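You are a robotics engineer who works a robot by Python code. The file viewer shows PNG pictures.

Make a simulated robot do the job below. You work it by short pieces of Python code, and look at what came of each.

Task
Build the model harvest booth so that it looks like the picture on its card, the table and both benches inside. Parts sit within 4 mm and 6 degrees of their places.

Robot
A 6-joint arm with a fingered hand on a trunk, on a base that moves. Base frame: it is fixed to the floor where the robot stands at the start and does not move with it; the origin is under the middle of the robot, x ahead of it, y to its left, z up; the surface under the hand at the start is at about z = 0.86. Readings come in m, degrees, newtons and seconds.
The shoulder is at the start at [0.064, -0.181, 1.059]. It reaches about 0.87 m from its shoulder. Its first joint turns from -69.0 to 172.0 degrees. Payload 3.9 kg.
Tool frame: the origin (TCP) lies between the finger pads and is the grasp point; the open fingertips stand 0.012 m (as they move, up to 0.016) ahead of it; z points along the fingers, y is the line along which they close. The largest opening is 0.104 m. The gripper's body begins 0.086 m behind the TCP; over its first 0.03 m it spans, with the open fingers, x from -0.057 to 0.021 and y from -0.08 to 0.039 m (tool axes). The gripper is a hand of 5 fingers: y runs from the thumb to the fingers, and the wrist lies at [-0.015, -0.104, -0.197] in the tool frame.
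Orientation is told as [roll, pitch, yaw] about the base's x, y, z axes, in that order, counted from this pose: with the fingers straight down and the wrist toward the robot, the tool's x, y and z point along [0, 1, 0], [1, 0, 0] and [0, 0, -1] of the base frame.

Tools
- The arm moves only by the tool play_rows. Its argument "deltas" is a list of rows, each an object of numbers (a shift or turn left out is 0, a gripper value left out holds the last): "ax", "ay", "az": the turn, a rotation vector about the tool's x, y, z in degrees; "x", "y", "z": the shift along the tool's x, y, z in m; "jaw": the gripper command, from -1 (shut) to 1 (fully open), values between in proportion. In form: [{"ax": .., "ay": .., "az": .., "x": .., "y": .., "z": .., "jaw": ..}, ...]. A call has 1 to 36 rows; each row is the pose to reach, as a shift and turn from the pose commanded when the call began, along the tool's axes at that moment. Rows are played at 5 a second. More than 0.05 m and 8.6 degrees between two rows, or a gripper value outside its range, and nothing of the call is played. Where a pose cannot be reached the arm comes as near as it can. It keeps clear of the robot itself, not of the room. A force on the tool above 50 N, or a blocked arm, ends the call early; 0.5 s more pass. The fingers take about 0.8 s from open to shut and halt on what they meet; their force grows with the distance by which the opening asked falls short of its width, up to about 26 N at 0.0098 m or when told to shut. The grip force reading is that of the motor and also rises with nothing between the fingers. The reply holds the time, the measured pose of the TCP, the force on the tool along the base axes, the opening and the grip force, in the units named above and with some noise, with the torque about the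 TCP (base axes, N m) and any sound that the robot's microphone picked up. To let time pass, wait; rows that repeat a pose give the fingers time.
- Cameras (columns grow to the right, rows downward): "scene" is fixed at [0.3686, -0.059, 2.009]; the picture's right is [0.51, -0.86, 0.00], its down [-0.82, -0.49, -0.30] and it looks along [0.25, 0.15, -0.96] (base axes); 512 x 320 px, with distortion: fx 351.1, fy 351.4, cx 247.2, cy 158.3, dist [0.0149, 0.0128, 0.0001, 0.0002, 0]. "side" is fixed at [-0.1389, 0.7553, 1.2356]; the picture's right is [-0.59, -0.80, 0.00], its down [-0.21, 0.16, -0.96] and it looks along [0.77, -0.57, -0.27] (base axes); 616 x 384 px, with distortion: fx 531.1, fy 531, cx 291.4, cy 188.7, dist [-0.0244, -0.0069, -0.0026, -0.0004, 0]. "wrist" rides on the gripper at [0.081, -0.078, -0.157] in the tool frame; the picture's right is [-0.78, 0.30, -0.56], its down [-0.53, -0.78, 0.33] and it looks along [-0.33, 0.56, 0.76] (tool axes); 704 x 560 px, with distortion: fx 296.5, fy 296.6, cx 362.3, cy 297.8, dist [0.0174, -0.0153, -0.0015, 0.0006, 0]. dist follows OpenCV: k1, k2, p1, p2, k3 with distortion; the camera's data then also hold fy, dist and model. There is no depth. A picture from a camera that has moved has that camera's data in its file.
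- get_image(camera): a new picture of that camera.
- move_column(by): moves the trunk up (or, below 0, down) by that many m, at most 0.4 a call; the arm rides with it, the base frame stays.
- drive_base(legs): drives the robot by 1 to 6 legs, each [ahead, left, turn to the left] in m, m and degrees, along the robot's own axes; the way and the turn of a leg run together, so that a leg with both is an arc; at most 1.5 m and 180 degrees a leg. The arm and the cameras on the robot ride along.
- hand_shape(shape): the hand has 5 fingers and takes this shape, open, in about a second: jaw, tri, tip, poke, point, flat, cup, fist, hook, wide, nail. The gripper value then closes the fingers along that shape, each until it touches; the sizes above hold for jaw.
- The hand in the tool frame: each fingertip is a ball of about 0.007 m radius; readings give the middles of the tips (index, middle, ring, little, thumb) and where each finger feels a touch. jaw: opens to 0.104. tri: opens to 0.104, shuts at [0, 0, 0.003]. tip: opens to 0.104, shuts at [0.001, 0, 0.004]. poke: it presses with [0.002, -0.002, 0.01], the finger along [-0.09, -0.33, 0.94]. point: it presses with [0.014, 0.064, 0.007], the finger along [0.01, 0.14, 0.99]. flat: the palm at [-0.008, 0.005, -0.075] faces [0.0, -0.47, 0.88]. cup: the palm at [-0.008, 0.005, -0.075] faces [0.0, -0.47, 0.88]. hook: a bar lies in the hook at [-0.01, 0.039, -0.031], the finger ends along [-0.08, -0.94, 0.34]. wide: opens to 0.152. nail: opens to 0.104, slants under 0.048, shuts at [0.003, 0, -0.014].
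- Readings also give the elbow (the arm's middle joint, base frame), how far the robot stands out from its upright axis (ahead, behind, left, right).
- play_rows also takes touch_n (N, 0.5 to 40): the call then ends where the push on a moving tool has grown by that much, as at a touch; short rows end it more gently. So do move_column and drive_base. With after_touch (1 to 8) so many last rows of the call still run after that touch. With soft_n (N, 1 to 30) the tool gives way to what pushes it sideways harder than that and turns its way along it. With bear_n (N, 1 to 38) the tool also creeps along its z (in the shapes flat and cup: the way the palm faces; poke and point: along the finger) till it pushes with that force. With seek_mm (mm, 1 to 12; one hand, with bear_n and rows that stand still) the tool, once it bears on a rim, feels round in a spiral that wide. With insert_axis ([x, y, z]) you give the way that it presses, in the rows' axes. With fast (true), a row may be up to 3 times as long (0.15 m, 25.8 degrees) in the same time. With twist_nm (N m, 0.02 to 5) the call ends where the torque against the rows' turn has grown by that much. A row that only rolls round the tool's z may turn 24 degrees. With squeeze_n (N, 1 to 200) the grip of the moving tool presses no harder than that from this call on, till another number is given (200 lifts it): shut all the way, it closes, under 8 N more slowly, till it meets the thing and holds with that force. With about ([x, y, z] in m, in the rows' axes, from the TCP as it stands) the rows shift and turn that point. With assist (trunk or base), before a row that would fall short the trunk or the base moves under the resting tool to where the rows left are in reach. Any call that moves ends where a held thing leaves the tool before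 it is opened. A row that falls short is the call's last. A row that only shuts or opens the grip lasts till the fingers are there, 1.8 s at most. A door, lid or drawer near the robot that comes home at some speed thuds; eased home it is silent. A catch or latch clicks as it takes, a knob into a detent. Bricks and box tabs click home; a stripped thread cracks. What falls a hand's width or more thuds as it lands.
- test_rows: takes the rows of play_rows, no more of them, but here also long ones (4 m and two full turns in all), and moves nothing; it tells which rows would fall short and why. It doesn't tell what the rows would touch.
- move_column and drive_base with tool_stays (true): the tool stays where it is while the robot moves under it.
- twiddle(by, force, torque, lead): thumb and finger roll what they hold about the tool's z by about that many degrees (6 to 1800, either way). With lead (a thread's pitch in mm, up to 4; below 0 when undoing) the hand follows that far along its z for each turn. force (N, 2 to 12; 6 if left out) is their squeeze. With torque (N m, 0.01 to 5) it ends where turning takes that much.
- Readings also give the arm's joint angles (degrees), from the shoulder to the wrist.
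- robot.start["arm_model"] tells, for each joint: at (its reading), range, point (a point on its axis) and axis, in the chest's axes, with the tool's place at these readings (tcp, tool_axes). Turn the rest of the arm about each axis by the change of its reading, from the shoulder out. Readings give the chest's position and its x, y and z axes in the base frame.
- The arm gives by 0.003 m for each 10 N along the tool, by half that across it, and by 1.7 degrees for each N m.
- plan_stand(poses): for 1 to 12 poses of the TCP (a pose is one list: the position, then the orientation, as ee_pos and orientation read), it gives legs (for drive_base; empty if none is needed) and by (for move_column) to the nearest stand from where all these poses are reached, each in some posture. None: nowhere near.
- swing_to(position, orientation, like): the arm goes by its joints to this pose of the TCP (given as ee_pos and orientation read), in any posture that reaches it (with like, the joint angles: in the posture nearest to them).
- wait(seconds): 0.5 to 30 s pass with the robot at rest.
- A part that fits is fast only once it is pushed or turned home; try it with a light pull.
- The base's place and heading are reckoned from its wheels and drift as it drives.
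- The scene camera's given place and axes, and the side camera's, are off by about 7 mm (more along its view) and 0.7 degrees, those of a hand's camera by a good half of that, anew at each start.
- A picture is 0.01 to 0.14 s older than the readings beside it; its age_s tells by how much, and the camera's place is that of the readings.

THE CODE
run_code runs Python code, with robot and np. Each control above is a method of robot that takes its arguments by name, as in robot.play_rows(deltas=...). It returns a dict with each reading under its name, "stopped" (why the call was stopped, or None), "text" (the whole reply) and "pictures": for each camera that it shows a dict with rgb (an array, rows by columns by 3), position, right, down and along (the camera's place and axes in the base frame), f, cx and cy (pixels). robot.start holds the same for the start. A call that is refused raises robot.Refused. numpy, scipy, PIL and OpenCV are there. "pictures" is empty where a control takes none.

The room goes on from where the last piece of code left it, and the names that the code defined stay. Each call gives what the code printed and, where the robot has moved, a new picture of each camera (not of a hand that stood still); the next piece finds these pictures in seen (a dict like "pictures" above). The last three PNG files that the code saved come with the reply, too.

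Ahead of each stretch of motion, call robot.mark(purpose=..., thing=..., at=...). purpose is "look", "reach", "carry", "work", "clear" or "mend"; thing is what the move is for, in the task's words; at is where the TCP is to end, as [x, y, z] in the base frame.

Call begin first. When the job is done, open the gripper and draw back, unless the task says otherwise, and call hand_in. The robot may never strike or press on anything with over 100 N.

Request:
begin()

```text
The code runs in /workdir/runs/start0.
clock: 0.0
ee_pos: [0.4766, -0.3256, 1.0649]
orientation: [0.1, 0.0, 0.0]
ft_force: [-0.2, -0.3, 0.9]
torque: [-0.01, 0.02, 0.01]
gripper_width: 0.1038
grasp_force: 0.1
shape: jaw
fingertips: [[0.0052, 0.0579, 0.0025], [-0.0111, 0.0587, 0.0039], [-0.0278, 0.0588, 0.0002], [-0.043, 0.0572, -0.0189], [0.0, -0.0594, 0.0026]]
joint angles: [18.5, 145.1, 0.0, 124.3, 121.1, -35.2, 34.0]
elbow: [0.064, -0.3688, 1.3337]
trunk travel left (down, up): [-0.175, 0.282]
robot x, y, heading: [0.0016, 0.0034, -0.0]
stands out: [0.552, 0.284, 0.284, 0.449]
chest position: [0.0269, -0.0028, 1.0662]
chest axes: [[0.9782, 0.0006, -0.2078], [0.0, 1.0, 0.0031], [0.2078, -0.003, 0.9782]]
at 0 s; pictures: scene, wrist, side
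```

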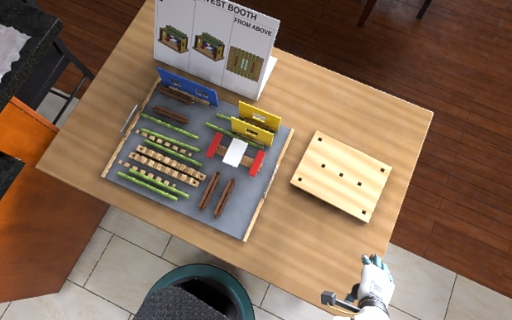

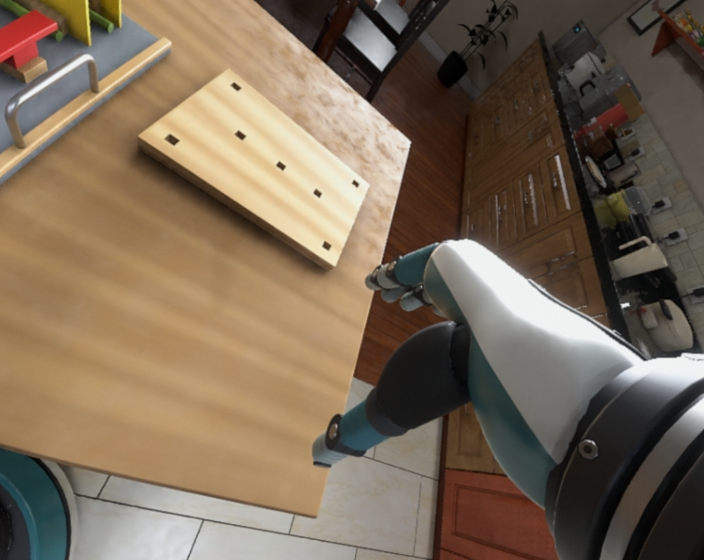

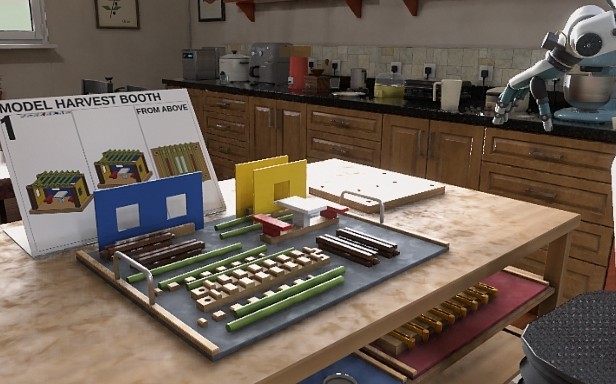

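```python
from PIL import Image
import cv2, json
print(robot.start.keys())
print(robot.start['text'])
print(robot.start['arm_model'])
P=robot.start['pictures']
for k,v in P.items():
    print(k,{a:b for a,b in v.items() if a!='rgb'}, v['rgb'].shape)
def crop(img,x0,y0,x1,y1,s,name):
    im=Image.fromarray(img[y0:y1,x0:x1]).resize(((x1-x0)*s,(y1-y0)*s),Image.LANCZOS)
    im.save(name)
crop(P['side']['rgb'],0,80,230,270,5,'a.png')
crop(P['scene']['rgb'],90,0,310,250,5,'b.png')
crop(P['side']['rgb'],70,140,460,370,3,'c.png')
```

```text
dict_keys(['stopped', 'text', 'clock', 'ee_pos', 'orientation', 'ft_force', 'torque', 'gripper_width', 'grasp_force', 'shape', 'fingertips', 'joint angles', 'elbow', 'trunk travel left (down, up)', 'robot x, y, heading', 'stands out', 'chest position', 'chest axes', 'pictures', 'arm_model'])
clock: 0.0
ee_pos: [0.4766, -0.3256, 1.0649]
orientation: [0.1, 0.0, 0.0]
ft_force: [-0.2, -0.3, 0.9]
torque: [-0.01, 0.02, 0.01]
gripper_width: 0.1038
grasp_force: 0.1
shape: jaw
fingertips: [[0.0052, 0.0579, 0.0025], [-0.0111, 0.0587, 0.0039], [-0.0278, 0.0588, 0.0002], [-0.043, 0.0572, -0.0189], [0.0, -0.0594, 0.0026]]
joint angles: [18.5, 145.1, 0.0, 124.3, 121.1, -35.2, 34.0]
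elbow: [0.064, -0.3688, 1.3337]
trunk travel left (down, up): [-0.175, 0.282]
robot x, y, heading: [0.0016, 0.0034, -0.0]
stands out: [0.552, 0.284, 0.284, 0.449]
chest position: [0.0269, -0.0028, 1.0662]
chest axes: [[0.9782, 0.0006, -0.2078], [0.0, 1.0, 0.0031], [0.2078, -0.003, 0.9782]]
{'at': [18.46, 145.14, 0.0, 124.27, 121.08, -35.2, 34.03], 'range': [[-66.0, 170.0], [-23.0, 147.0], [0.0, 0.0], [2.0, 144.0], [-164.0, 164.0], [-115.0, 115.0], [-172.0, 172.0]], 'point': [[0.0382, -0.1083, 0.0011], [0.0381, -0.178, 0.0014], [0.0122, -0.2345, 0.0788], [-0.02, -0.3664, 0.2689], [0.0797, -0.3493, 0.2764], [0.2941, -0.3343, 0.2664], [0.3357, -0.3345, 0.2304]], 'axis': [[-0.0006, -1.0, 0.003], [-0.9481, -0.0004, -0.318], [0.0, 0.0, 0.0], [-0.1812, 0.8223, 0.5394], [0.9306, 0.3207, -0.1763], [0.3659, -0.827, 0.4268], [0.7553, -0.004, -0.6553]], 'slides': [False, False, False, False, False, False, False], 'tcp': [0.4375, -0.3202, 0.0952], 'tool_axes': [[0.0011, 1.0, -0.0049], [0.9779, 0.0, 0.2089], [0.2089, -0.005, -0.9779]]}
scene {'position': array([ 0.3686, -0.059 ,  2.009 ]), 'right': array([ 0.5139, -0.8579,  0.    ]), 'down': array([-0.8194, -0.4908, -0.2962]), 'along': array([ 0.2541,  0.1522, -0.9551]), 'f': 351.1, 'cx': 247.2, 'cy': 158.3, 'fy': 351.4, 'dist': array([0.0149, 0.0128, 0.0001, 0.0002, 0.    ]), 'model': 'radial', 'age_s': 0.115} (320, 512, 3)
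wrist {'position': array([ 0.3998, -0.2451,  1.2222]), 'right': array([ 0.2957, -0.7773,  0.5553]), 'down': array([-0.777 , -0.5339, -0.3336]), 'along': array([ 0.5558, -0.3327, -0.7618]), 'f': 296.5, 'cx': 362.3, 'cy': 297.8, 'fy': 296.6, 'dist': array([ 0.0174, -0.0153, -0.0015,  0.0006,  0.    ]), 'model': 'radial', 'age_s': 0.03} (560, 704, 3)
side {'position': array([-0.1389,  0.7553,  1.2356]), 'right': array([-0.5946, -0.804 ,  0.    ]), 'down': array([-0.2143,  0.1585, -0.9638]), 'along': array([ 0.7749, -0.5731, -0.2666]), 'f': 531.1, 'cx': 291.4, 'cy': 188.7, 'fy': 531.0, 'dist': array([-0.0244, -0.0069, -0.0026, -0.0004,  0.    ]), 'model': 'radial', 'age_s': 0.13} (384, 616, 3)
at 0 s; pictures: a.png, b.png, c.png
```

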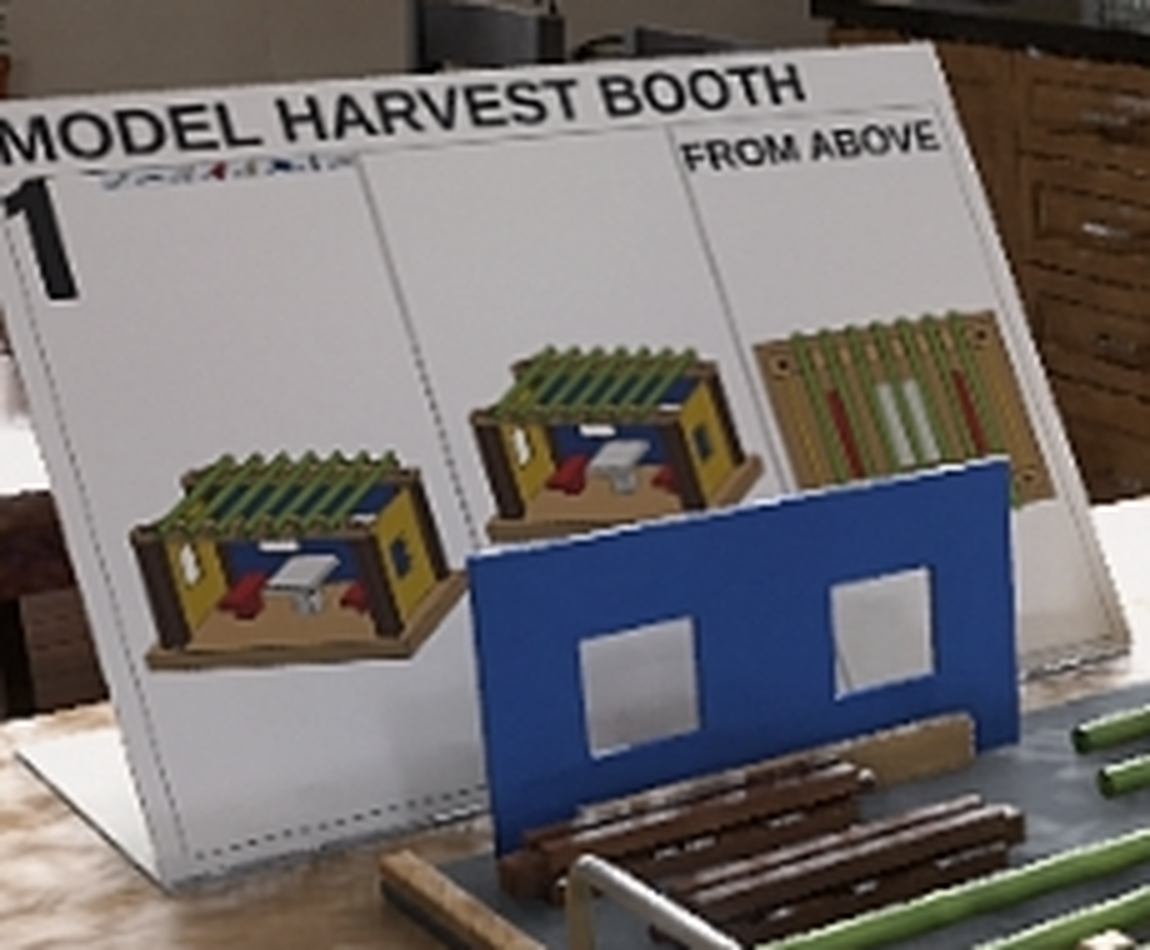

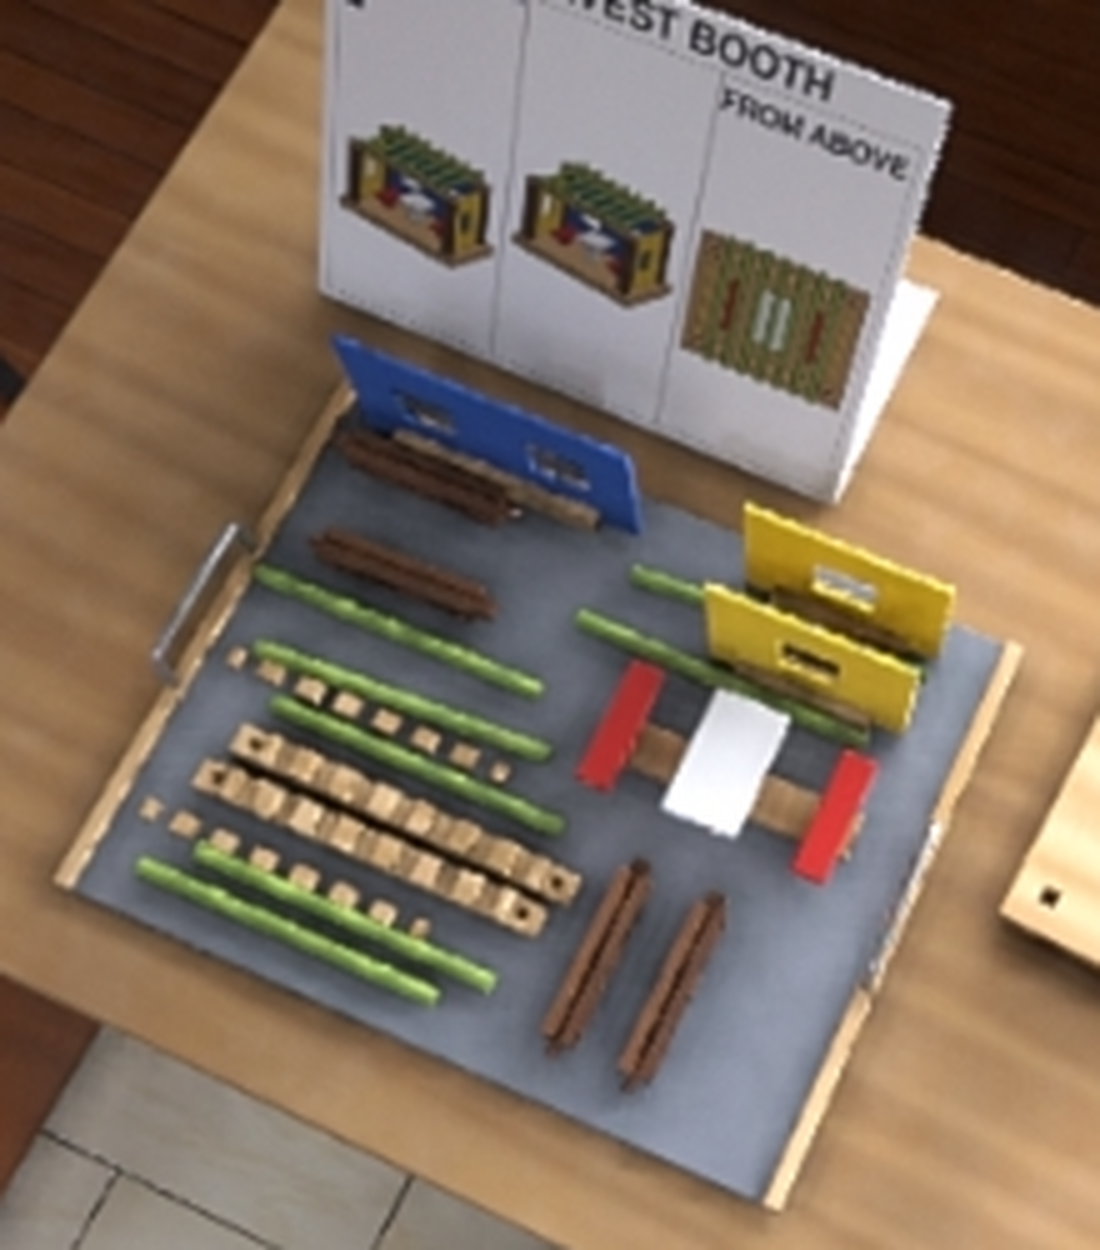

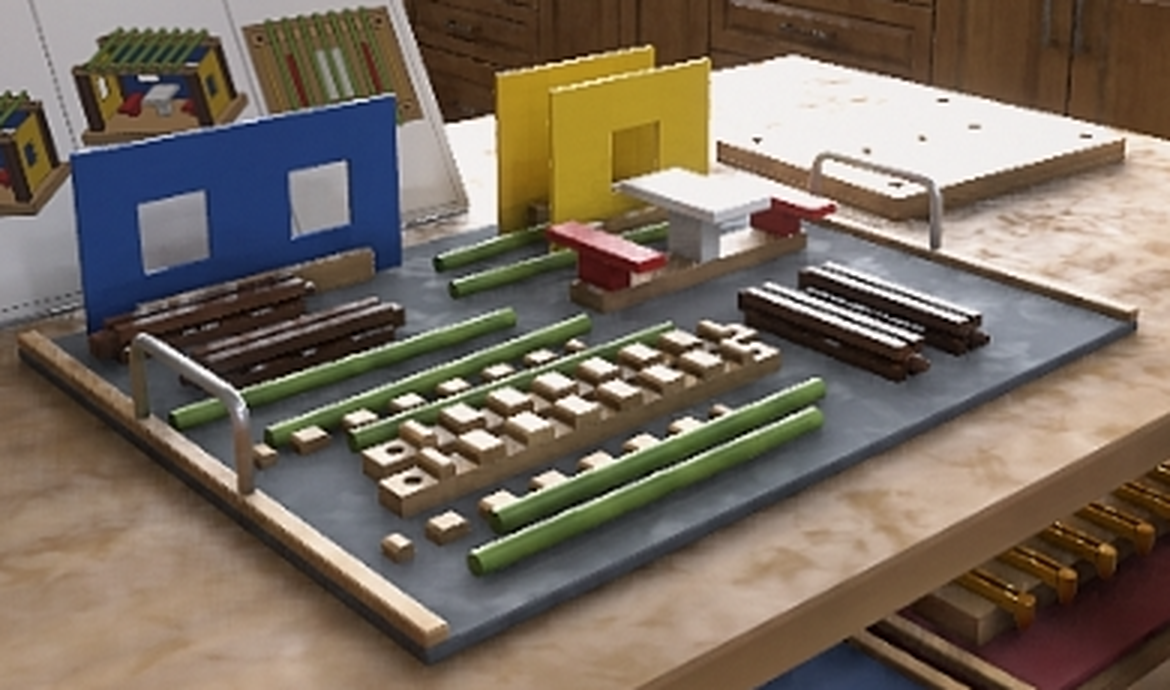

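```python
import os
def avg(cam,n=8):
    ims=[]
    for i in range(n):
        r=robot.get_image(camera=cam)
        p=r['pictures'][cam]
        ims.append(p['rgb'].astype(np.float32))
    p=dict(p); p['rgb']=np.clip(np.mean(ims,0)+.5,0,255).astype(np.uint8); p['std']=np.std(ims,0).mean()
    return p
def K(c): return np.array([[c['f'],0,c['cx']],[0,c.get('fy',c['f']),c['cy']],[0,0,1.]])
def Rm(c):
    R=np.array([c['right'],c['down'],c['along']],float)
    u,s,vt=np.linalg.svd(R); return u@vt
def proj(c,X):
    X=np.asarray(X,float); sh=X.shape[:-1]
    Y=(X.reshape(-1,3)-c['position'])@Rm(c).T
    x=Y[:,0]/Y[:,2]; y=Y[:,1]/Y[:,2]
    k1,k2,p1,p2,k3=c['dist']; r2=x*x+y*y
    r2c=np.minimum(r2,3.0)
    d=1+k1*r2c+k2*r2c**2+k3*r2c**3
    xd=x*d+2*p1*x*y+p2*(r2+2*x*x); yd=y*d+p1*(r2+2*y*y)+2*p2*x*y
    uv=np.stack([c['f']*xd+c['cx'],c['fy']*yd+c['cy']],-1)
    uv[Y[:,2]<=0.005]=-1e4
    return uv.reshape(sh+(2,))
def ray(c,uv):
    uv=np.asarray(uv,float).reshape(-1,1,2)
    n=cv2.undistortPointsIter(uv,K(c),np.array(c['dist'],float),None,None,(3,50,1e-10)).reshape(-1,2)
    d=np.c_[n,np.ones(len(n))]@Rm(c)
    return d/np.linalg.norm(d,axis=1,keepdims=True)
def onz(c,uv,z):
    d=ray(c,uv); t=(z-c['position'][2])/d[:,2]
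    return c['position']+d*t[:,None]
def tri(obs):
    A=np.zeros((3,3));b=np.zeros(3);ds=[]
    for c,uv in obs:
        d=ray(c,uv)[0]; M=np.eye(3)-np.outer(d,d); A+=M;b+=M@c['position']; ds.append((M,c['position']))
    X=np.linalg.solve(A,b)
    return X,[float(np.linalg.norm(M@(X-p))) for M,p in ds]
def topview(c,x0,x1,y0,y1,z,res,name=None,grid=0.05):
    # picture: up = +x, left = +y
    xs=np.arange(x1,x0,-res); ys=np.arange(y1,y0,-res)
    X,Y=np.meshgrid(xs,ys,indexing='ij')
    uv=proj(c,np.stack([X,Y,np.full_like(X,z)],-1)).astype(np.float32)
    im=cv2.remap(c['rgb'],uv[...,0],uv[...,1],cv2.INTER_CUBIC)
    if grid:
        for gx in np.arange(np.ceil(x0/grid)*grid,x1,grid):
            r=int(round((x1-gx)/res)); cv2.line(im,(0,r),(12,r),(255,0,255),1); cv2.putText(im,'%.3f'%gx,(14,r+4),0,0.4,(255,0,255),1)
            for gy in np.arange(np.ceil(y0/grid)*grid,y1,grid):
                cc=int(round((y1-gy)/res)); cv2.drawMarker(im,(cc,r),(255,0,255),cv2.MARKER_CROSS,5,1)
        for gy in np.arange(np.ceil(y0/grid)*grid,y1,grid):
            cc=int(round((y1-gy)/res)); cv2.line(im,(cc,0),(cc,12),(255,0,255),1); cv2.putText(im,'%.3f'%gy,(cc-18,24),0,0.4,(255,0,255),1)
    if name: Image.fromarray(im).save(name)
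    return im
S0=avg('scene',12); D0=avg('side',12); W0=avg('wrist',8)
print(S0['std'],D0['std'],W0['std'])
print(robot.get_image(camera='scene')['text'])
topview(S0,0.3,1.0,-0.4,0.7,0.87,0.0008,'a.png')
topview(W0,0.3,0.9,-0.4,0.2,0.875,0.0006,'b.png')
crop(D0['rgb'],0,80,230,270,5,'c.png')
```

```text
0.72776157 0.7159543 5.036598
taken
at 0 s; pictures: a.png, b.png, c.png
```

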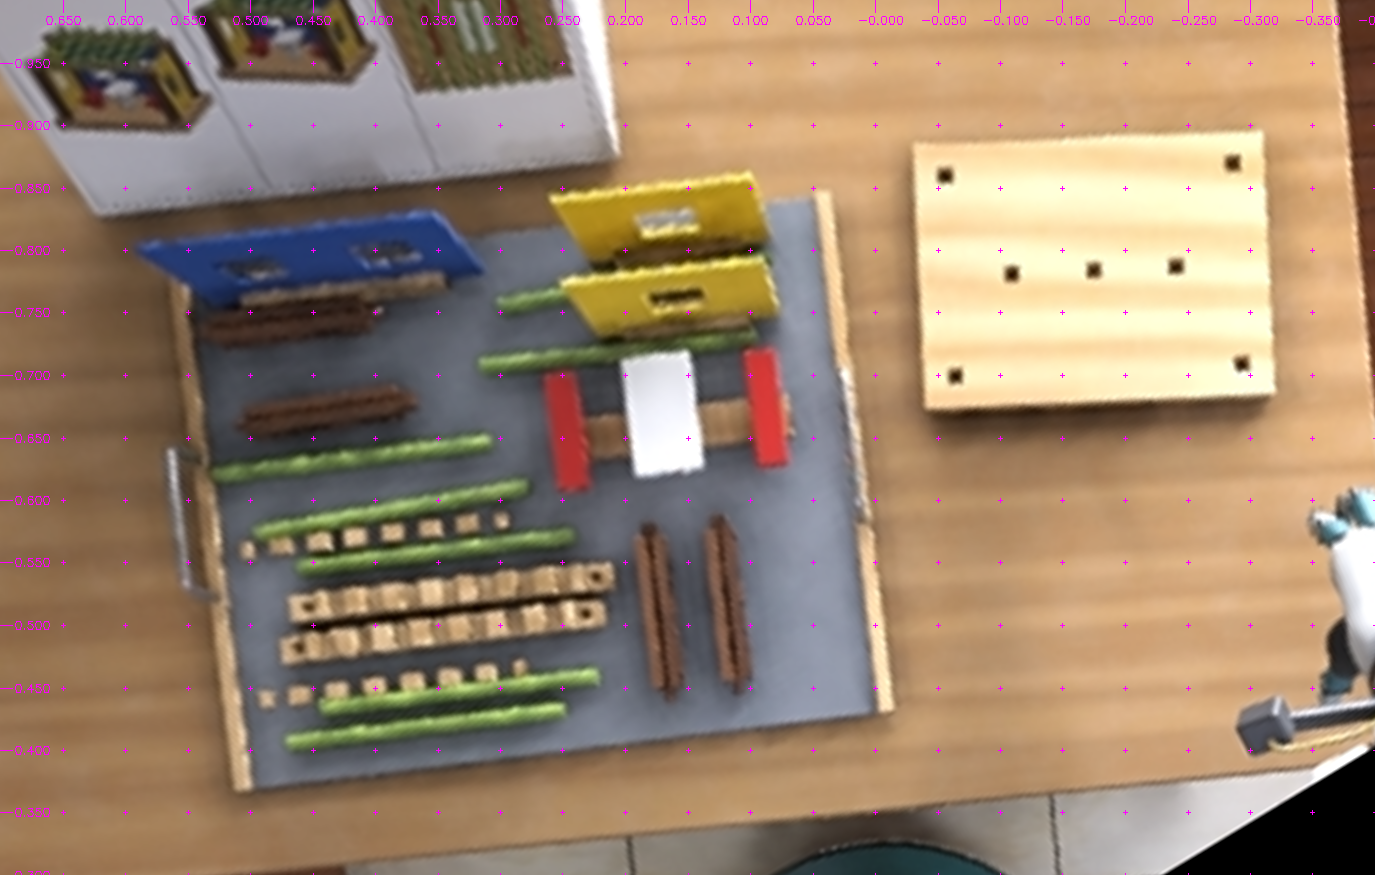

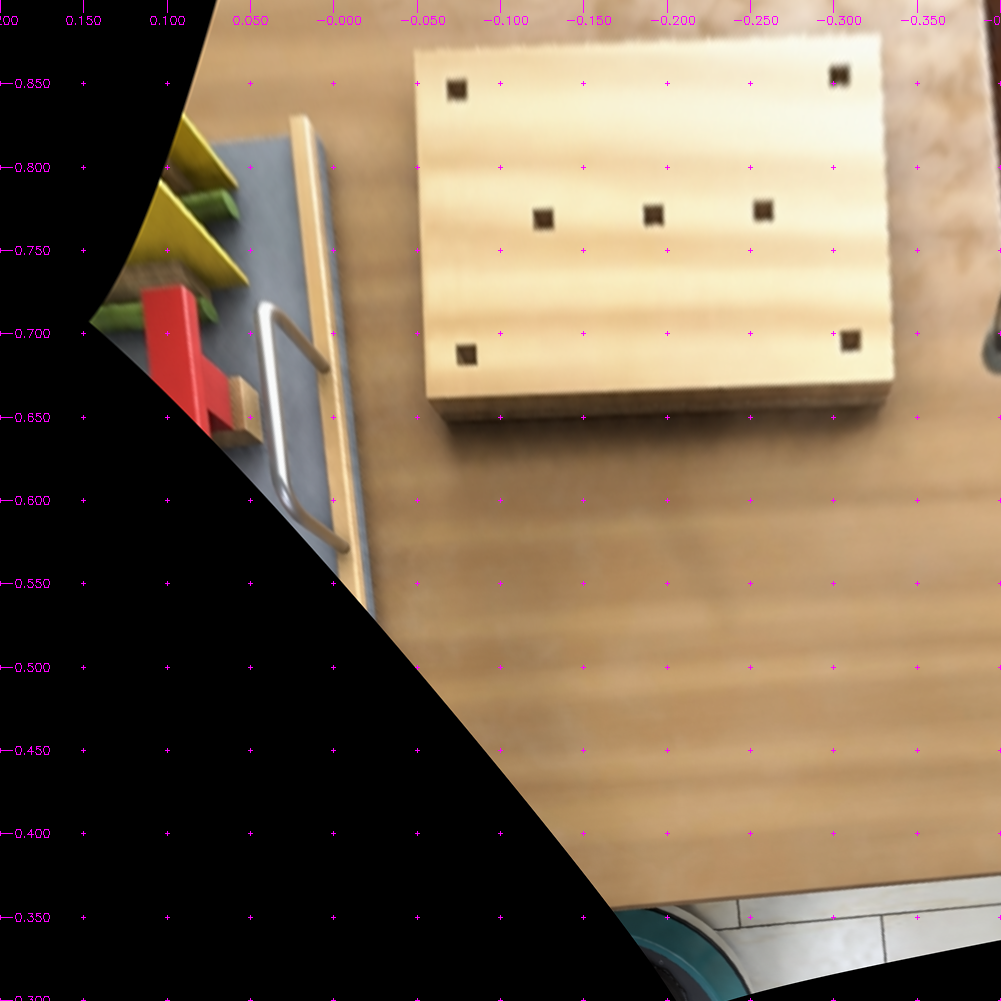

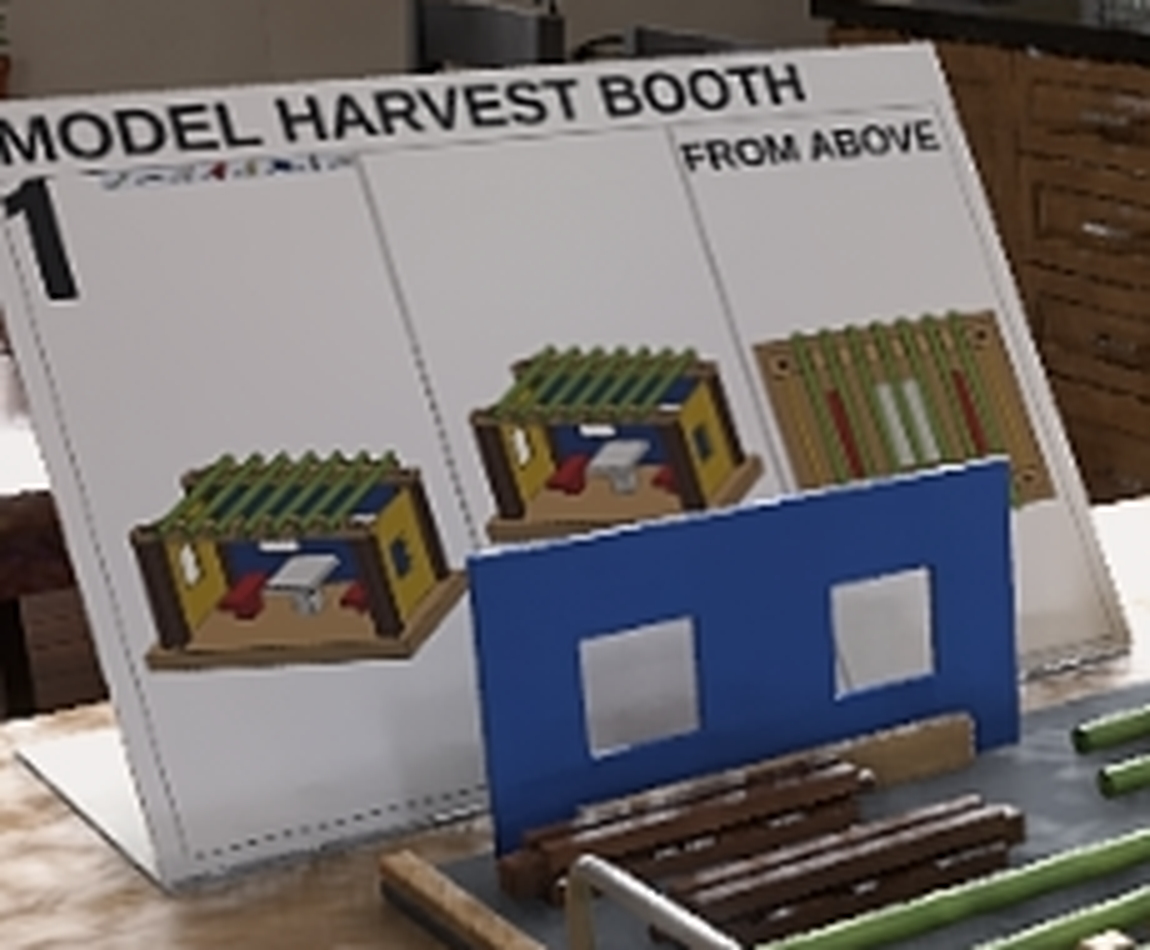

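```python
from scipy.spatial.transform import Rotation as Rot
R0=np.array([[0,1,0],[1,0,0],[0,0,-1.]]).T
def o2R(o): return Rot.from_euler('xyz',o,degrees=True).as_matrix()@R0
def R2o(R): return Rot.from_matrix(R@R0.T).as_euler('xyz',degrees=True)
def ps(poses):
    try:
        r=robot.plan_stand(poses=poses); print(r['text'].replace('\n',' | '))
    except Exception as e: print('ref',e)
ps([[0.77,-0.19,0.91,0,0,0]])
ps([[0.85,-0.19,1.0,0,0,0]])
ps([[0.85,-0.19,1.10,0,0,0]])
ps([[0.77,-0.305,1.10,0,0,90]])
ps([[0.77,-0.305,1.10,0,0,90],[0.77,-0.075,1.10,0,0,90],[0.85,-0.19,1.10,0,0,0],[0.8,0.15,0.97,0,0,0]])
ps([[0.77,-0.305,1.10,0,0,90],[0.77,-0.075,1.10,0,0,90],[0.85,-0.19,1.10,0,0,0],[0.8,0.15,0.97,0,0,0],[0.75,0.42,0.97,0,0,0],[0.41,0.34,0.875,0,0,0]])
ps([[0.95,-0.19,1.0,0,0,0]])
ps([[1.05,-0.19,1.0,0,0,0]])
crop(S0['rgb'],0,0,512,320,3,'a.png')
crop(D0['rgb'],0,0,616,384,2,'b.png')
crop(W0['rgb'],0,0,704,560,2,'c.png')
```

```text
legs: [[0.0, 0.0, 30.0]] | by: -0.1
legs: [[0.075, -0.3, 0.0], [0.0, 0.0, 60.0]] | by: 0.0
legs: [[0.075, -0.3, 0.0], [0.0, 0.0, 60.0]] | by: 0.1
legs: [[0.075, -0.375, 0.0], [0.0, 0.0, 60.0]] | by: 0.1
legs: None | by: None
legs: None | by: None
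legs: [[0.075, -0.3, 0.0], [0.0, 0.0, 60.0]] | by: 0.0
legs: [[0.6, -0.75, 0.0], [0.0, 0.0, 90.0]] | by: 0.1
at 0 s; pictures: scene, wrist, side, a.png, b.png, c.png
```

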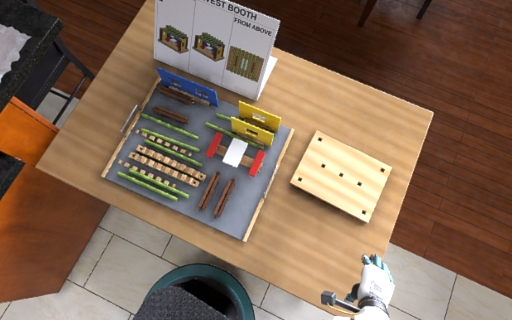

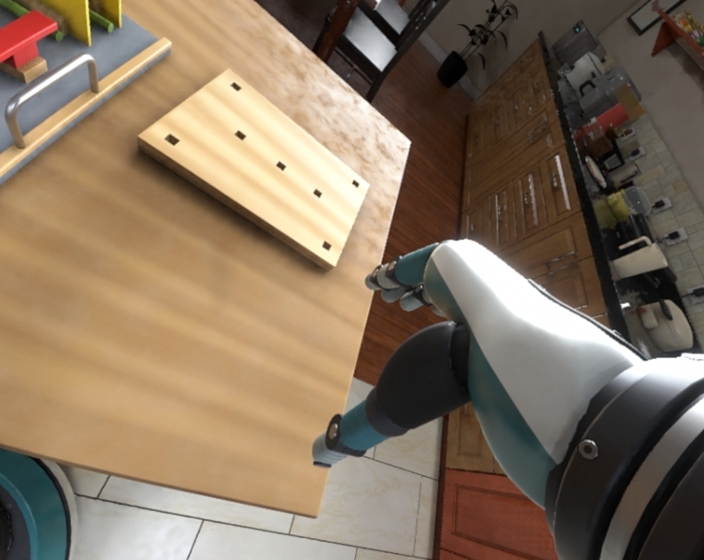

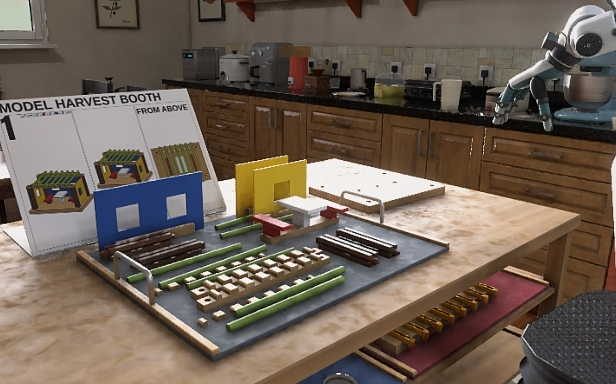

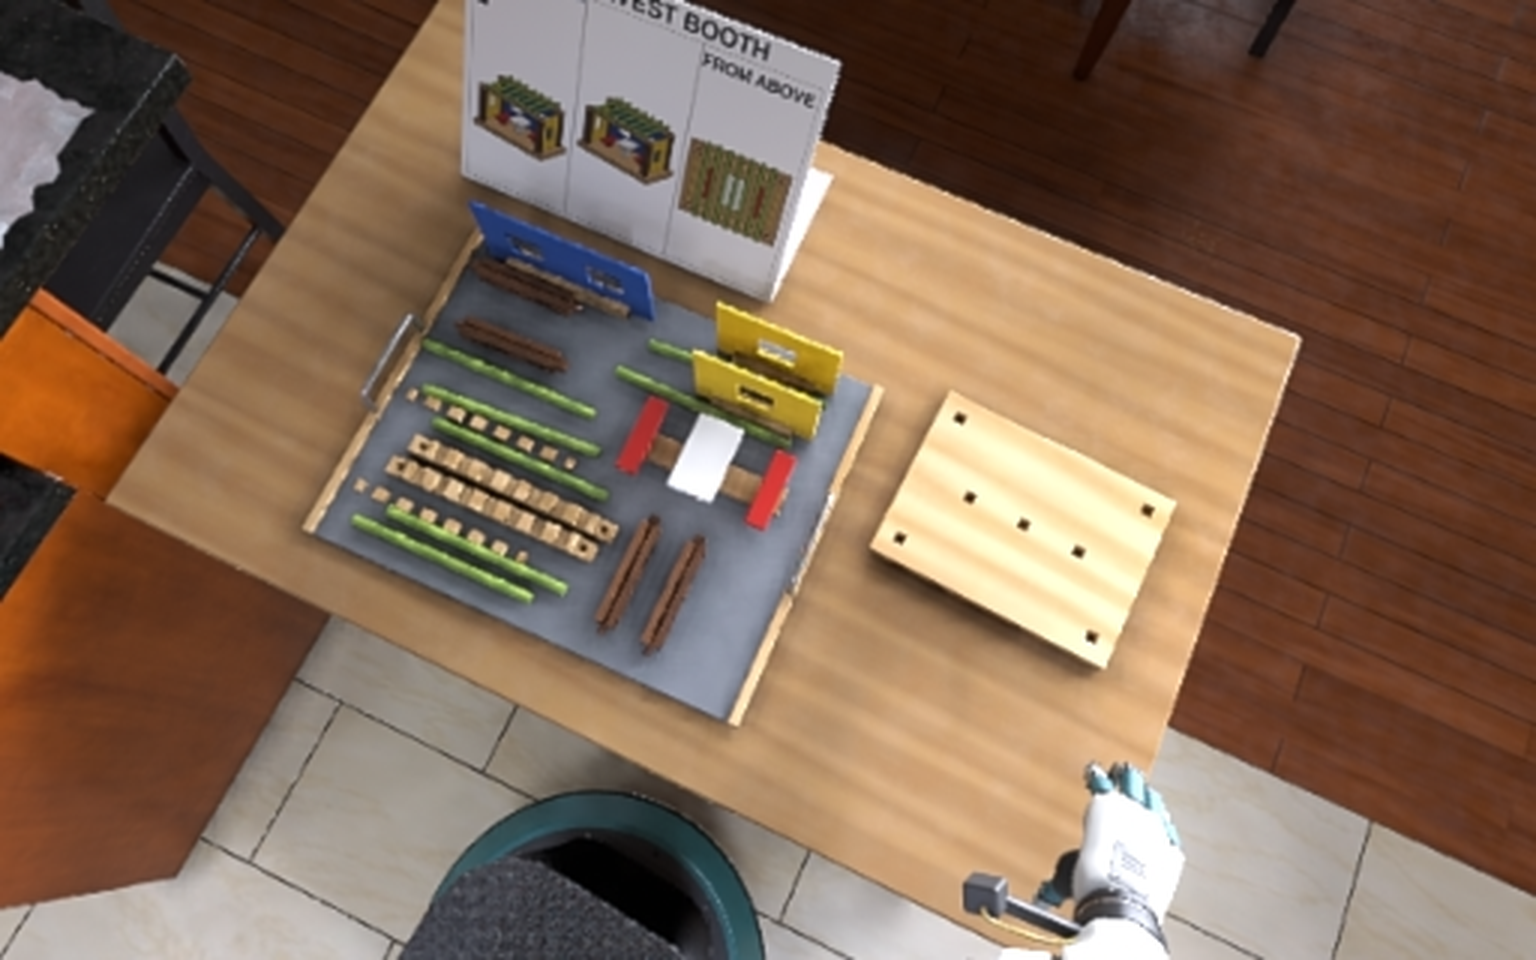

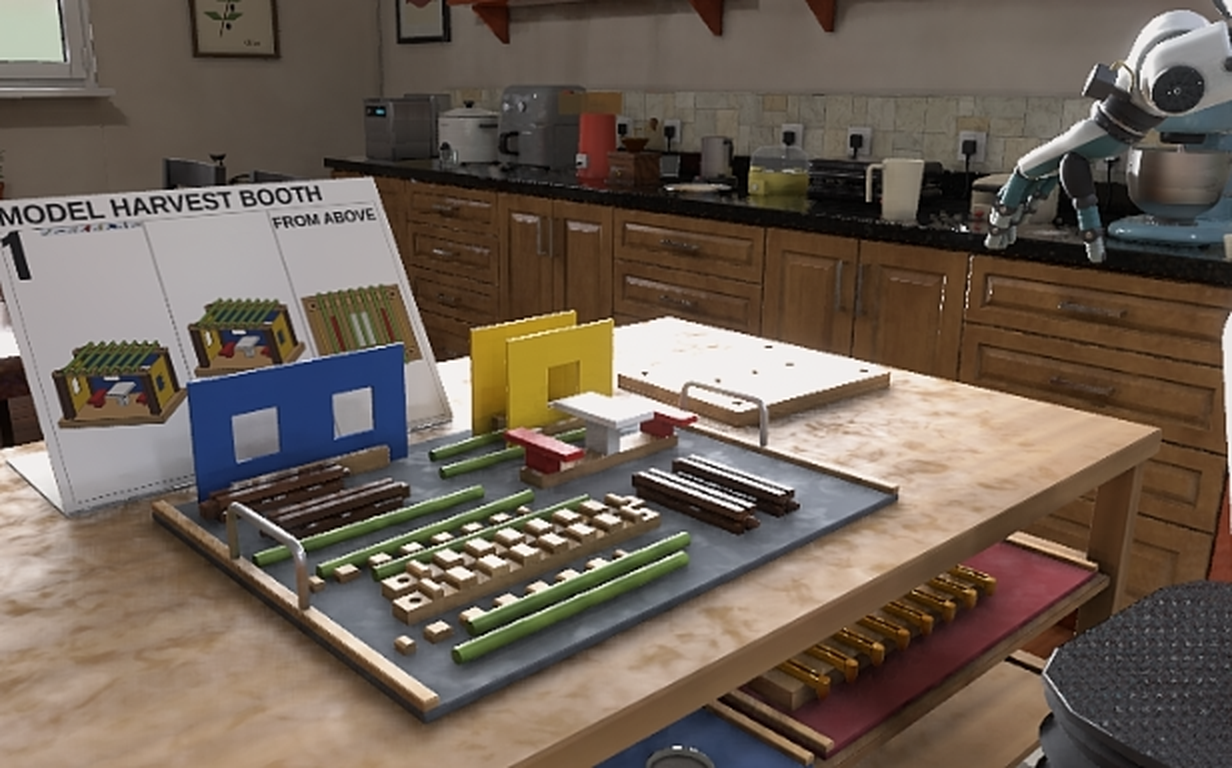

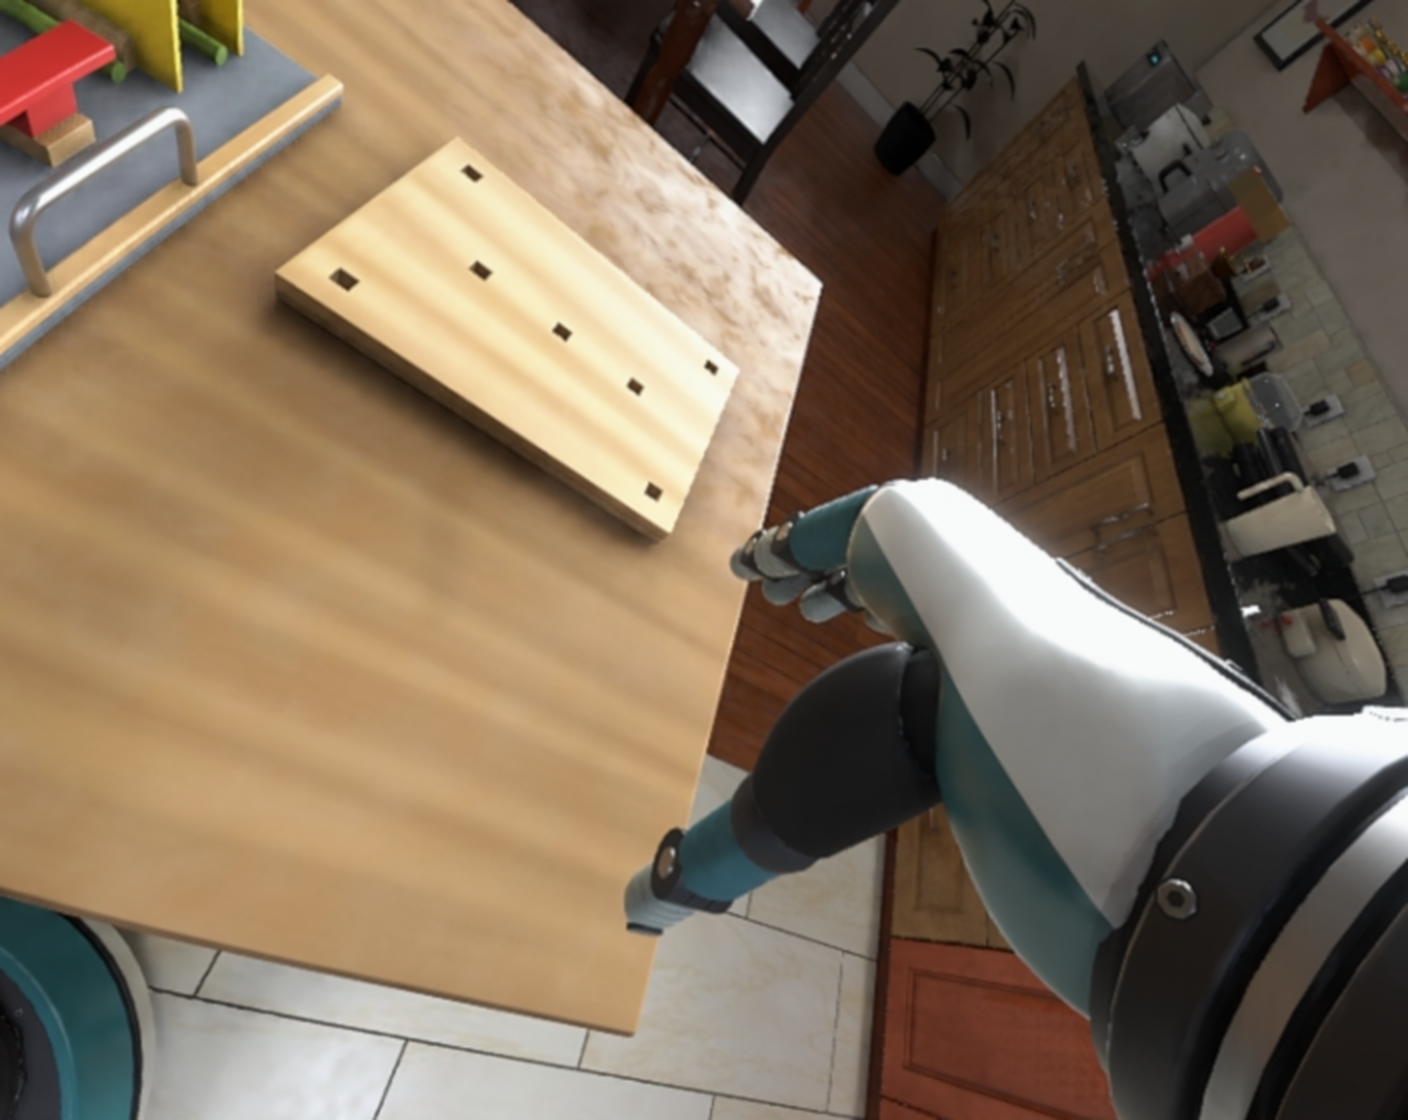

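```python
def crop(img,x0,y0,x1,y1,s,name,gamma=1.0,ticks=10):
    a=img[y0:y1,x0:x1]
    if gamma!=1: a=(255*(a/255.)**gamma).astype(np.uint8)
    im=np.array(Image.fromarray(a).resize(((x1-x0)*s,(y1-y0)*s),Image.BICUBIC))
    if ticks:
        for x in range(int(np.ceil(x0/ticks))*ticks,x1,ticks):
            c=int((x-x0+.5)*s); cv2.line(im,(c,0),(c,8),(255,0,255),1); cv2.putText(im,str(x),(c-12,20),0,0.38,(255,0,255),1)
        for y in range(int(np.ceil(y0/ticks))*ticks,y1,ticks):
            r=int((y-y0+.5)*s); cv2.line(im,(0,r),(8,r),(255,0,255),1); cv2.putText(im,str(y),(10,r+4),0,0.38,(255,0,255),1)
    if name: Image.fromarray(im).save(name)
    return im
crop(D0['rgb'],305,210,410,275,12,'a.png',0.55)
crop(D0['rgb'],90,205,220,285,10,'b.png',0.55)
crop(D0['rgb'],205,150,360,255,8,'c.png',0.8)
```

```text
at 0 s; pictures: a.png, b.png, c.png
```

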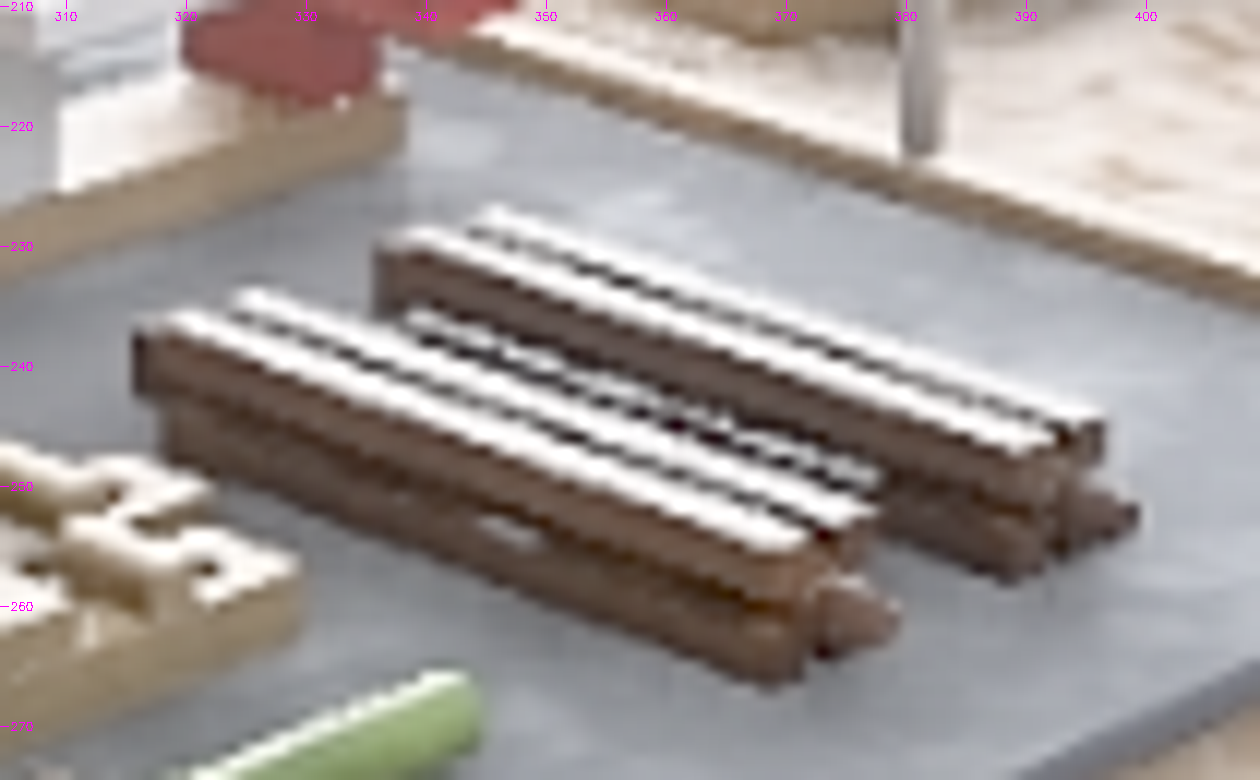

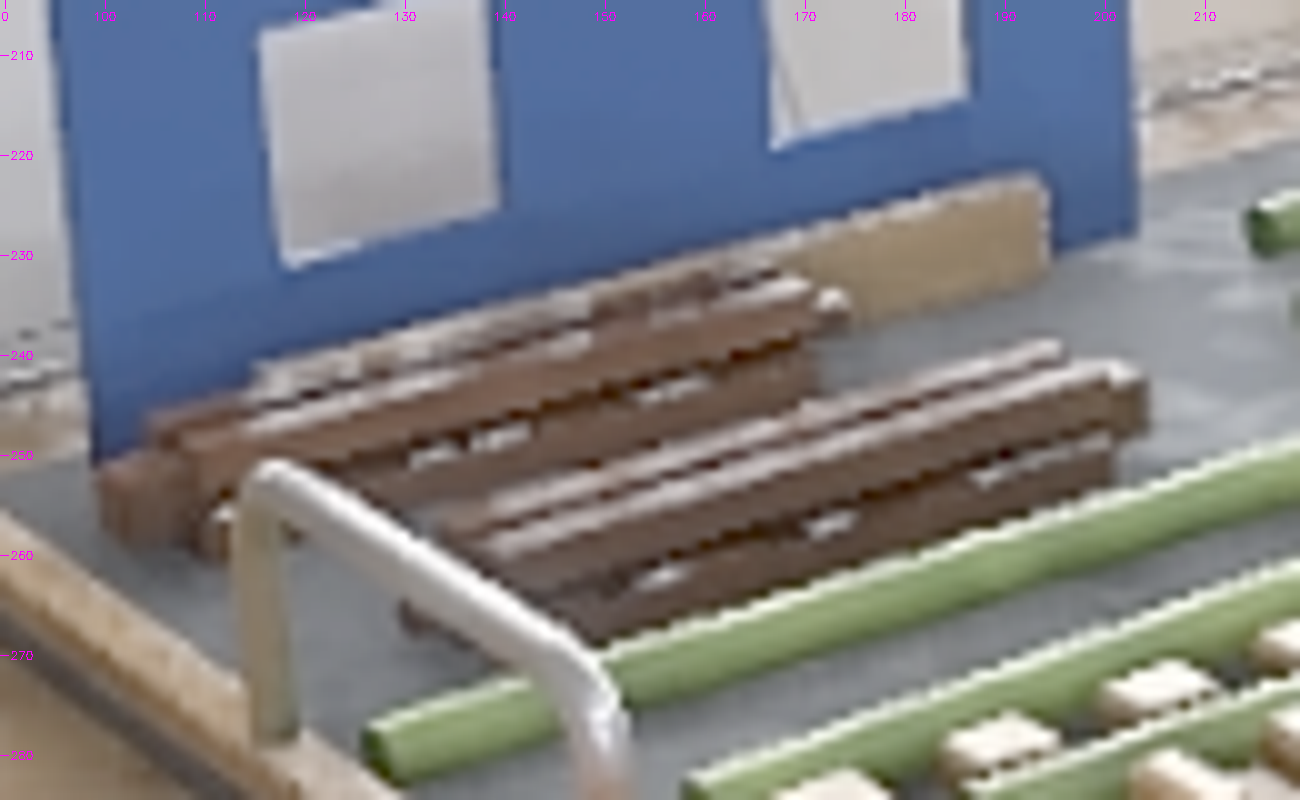

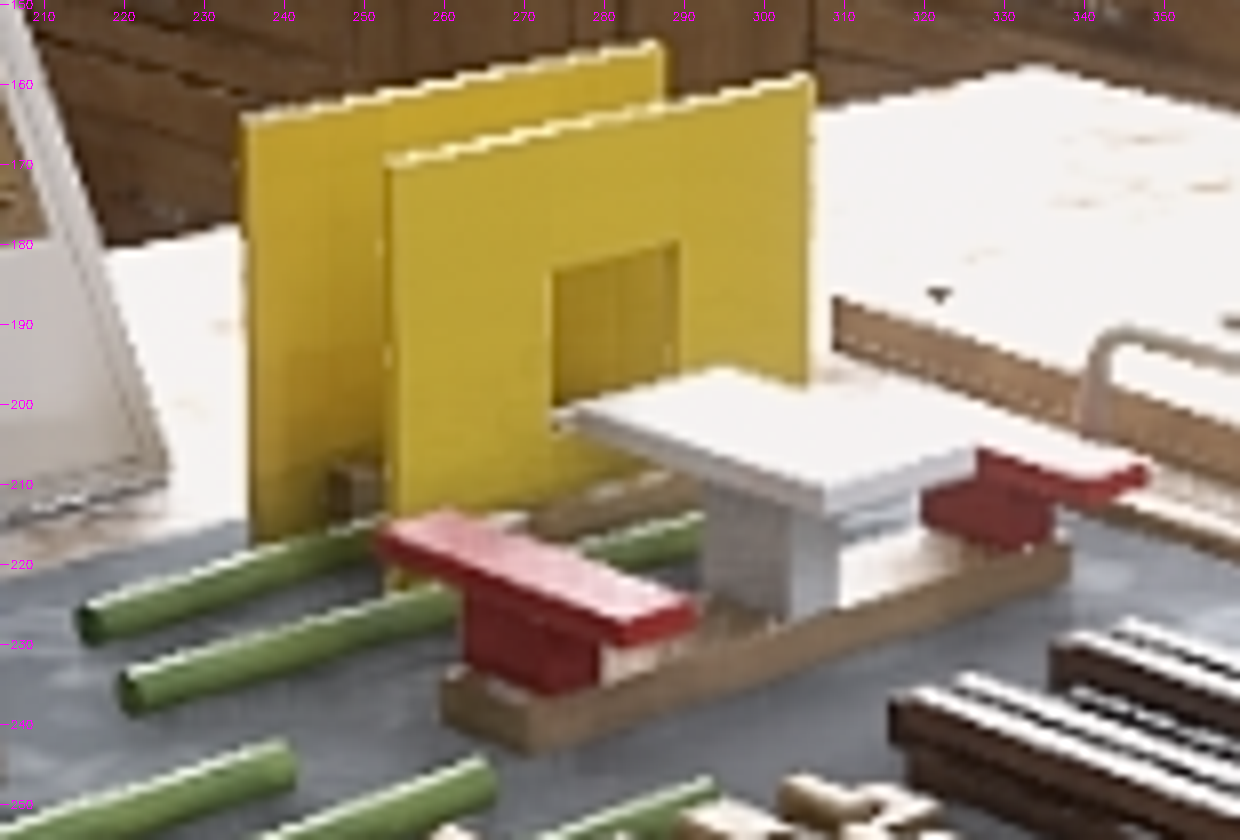

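```python
def blob(c,uv,r=8,dark=True):
    g=c['rgb'].astype(float).mean(2)
    u,v=uv
    for it in range(3):
        x0,y0=int(round(u))-r,int(round(v))-r
        p=g[y0:y0+2*r+1,x0:x0+2*r+1]
        b=np.median(np.r_[p[0],p[-1],p[:,0],p[:,-1]]); m=p.min()
        w=np.clip((b-p)/(b-m),0,1); w=np.clip((w-0.3)/0.4,0,1)
        yy,xx=np.mgrid[y0:y0+2*r+1,x0:x0+2*r+1]
        u,v=(w*xx).sum()/w.sum(),(w*yy).sum()/w.sum()
    return np.array([u,v])
hw=[blob(W0,p,9) for p in [(172,139),(235,86),(355,183),(326,245),(240,135),(281,166),(317,193)]]
hs=[blob(S0,p,4) for p in [(299.5,179),(320,139),(382,170),(363.5,212),(323,165.5),(341,174.5),(359,183.5)]]
print(np.round(hw,2),np.round(hs,2))
for z in (0.87,0.88):
    a=onz(W0,hw,z); b=onz(S0,hs,z)
    print(z,np.round(a,4),np.round(b,4))
    for q in (a,b): print([round(float(np.linalg.norm(q[i]-q[j])),4) for i,j in [(0,1),(1,2),(2,3),(3,0),(4,5),(5,6)]])
crop(S0['rgb'],95,55,305,250,6,'a.png',0.8)
crop(D0['rgb'],295,145,460,260,8,'b.png',1.6)
crop(D0['rgb'],65,160,260,370,6,'c.png',0.8)
```

```text
[[171.65 139.37]
 [235.59  86.28]
 [355.14 183.23]
 [326.29 245.36]
 [239.89 134.95]
 [280.59 165.53]
 [317.14 192.91]] [[299.49 178.99]
 [319.53 138.97]
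 [382.04 169.7 ]
 [363.37 211.86]
 [322.81 165.46]
 [340.68 174.44]
 [359.   183.54]]
0.87 [[ 0.6914 -0.0774  0.87  ]
 [ 0.8529 -0.0715  0.87  ]
 [ 0.8613 -0.3042  0.87  ]
 [ 0.7002 -0.311   0.87  ]
 [ 0.7737 -0.1241  0.87  ]
 [ 0.7763 -0.1911  0.87  ]
 [ 0.7791 -0.2579  0.87  ]] [[ 0.6993 -0.0641  0.87  ]
 [ 0.8598 -0.0558  0.87  ]
 [ 0.8697 -0.286   0.87  ]
 [ 0.7092 -0.2931  0.87  ]
 [ 0.781  -0.1092  0.87  ]
 [ 0.7838 -0.1747  0.87  ]
 [ 0.787  -0.2405  0.87  ]]
[0.1616, 0.2328, 0.1612, 0.2338, 0.0671, 0.0668]
[0.1607, 0.2304, 0.1606, 0.2292, 0.0656, 0.0659]
0.88 [[ 0.6831 -0.0822  0.88  ]
 [ 0.84   -0.0764  0.88  ]
 [ 0.8482 -0.3025  0.88  ]
 [ 0.6917 -0.3092  0.88  ]
 [ 0.7631 -0.1276  0.88  ]
 [ 0.7656 -0.1927  0.88  ]
 [ 0.7683 -0.2576  0.88  ]] [[ 0.6964 -0.0641  0.88  ]
 [ 0.8555 -0.0559  0.88  ]
 [ 0.8653 -0.284   0.88  ]
 [ 0.7062 -0.291   0.88  ]
 [ 0.7773 -0.1088  0.88  ]
 [ 0.7802 -0.1737  0.88  ]
 [ 0.7833 -0.239   0.88  ]]
[0.157, 0.2262, 0.1566, 0.2272, 0.0652, 0.0649]
[0.1593, 0.2283, 0.1592, 0.2272, 0.065, 0.0653]
at 0 s; pictures: a.png, b.png, c.png
```

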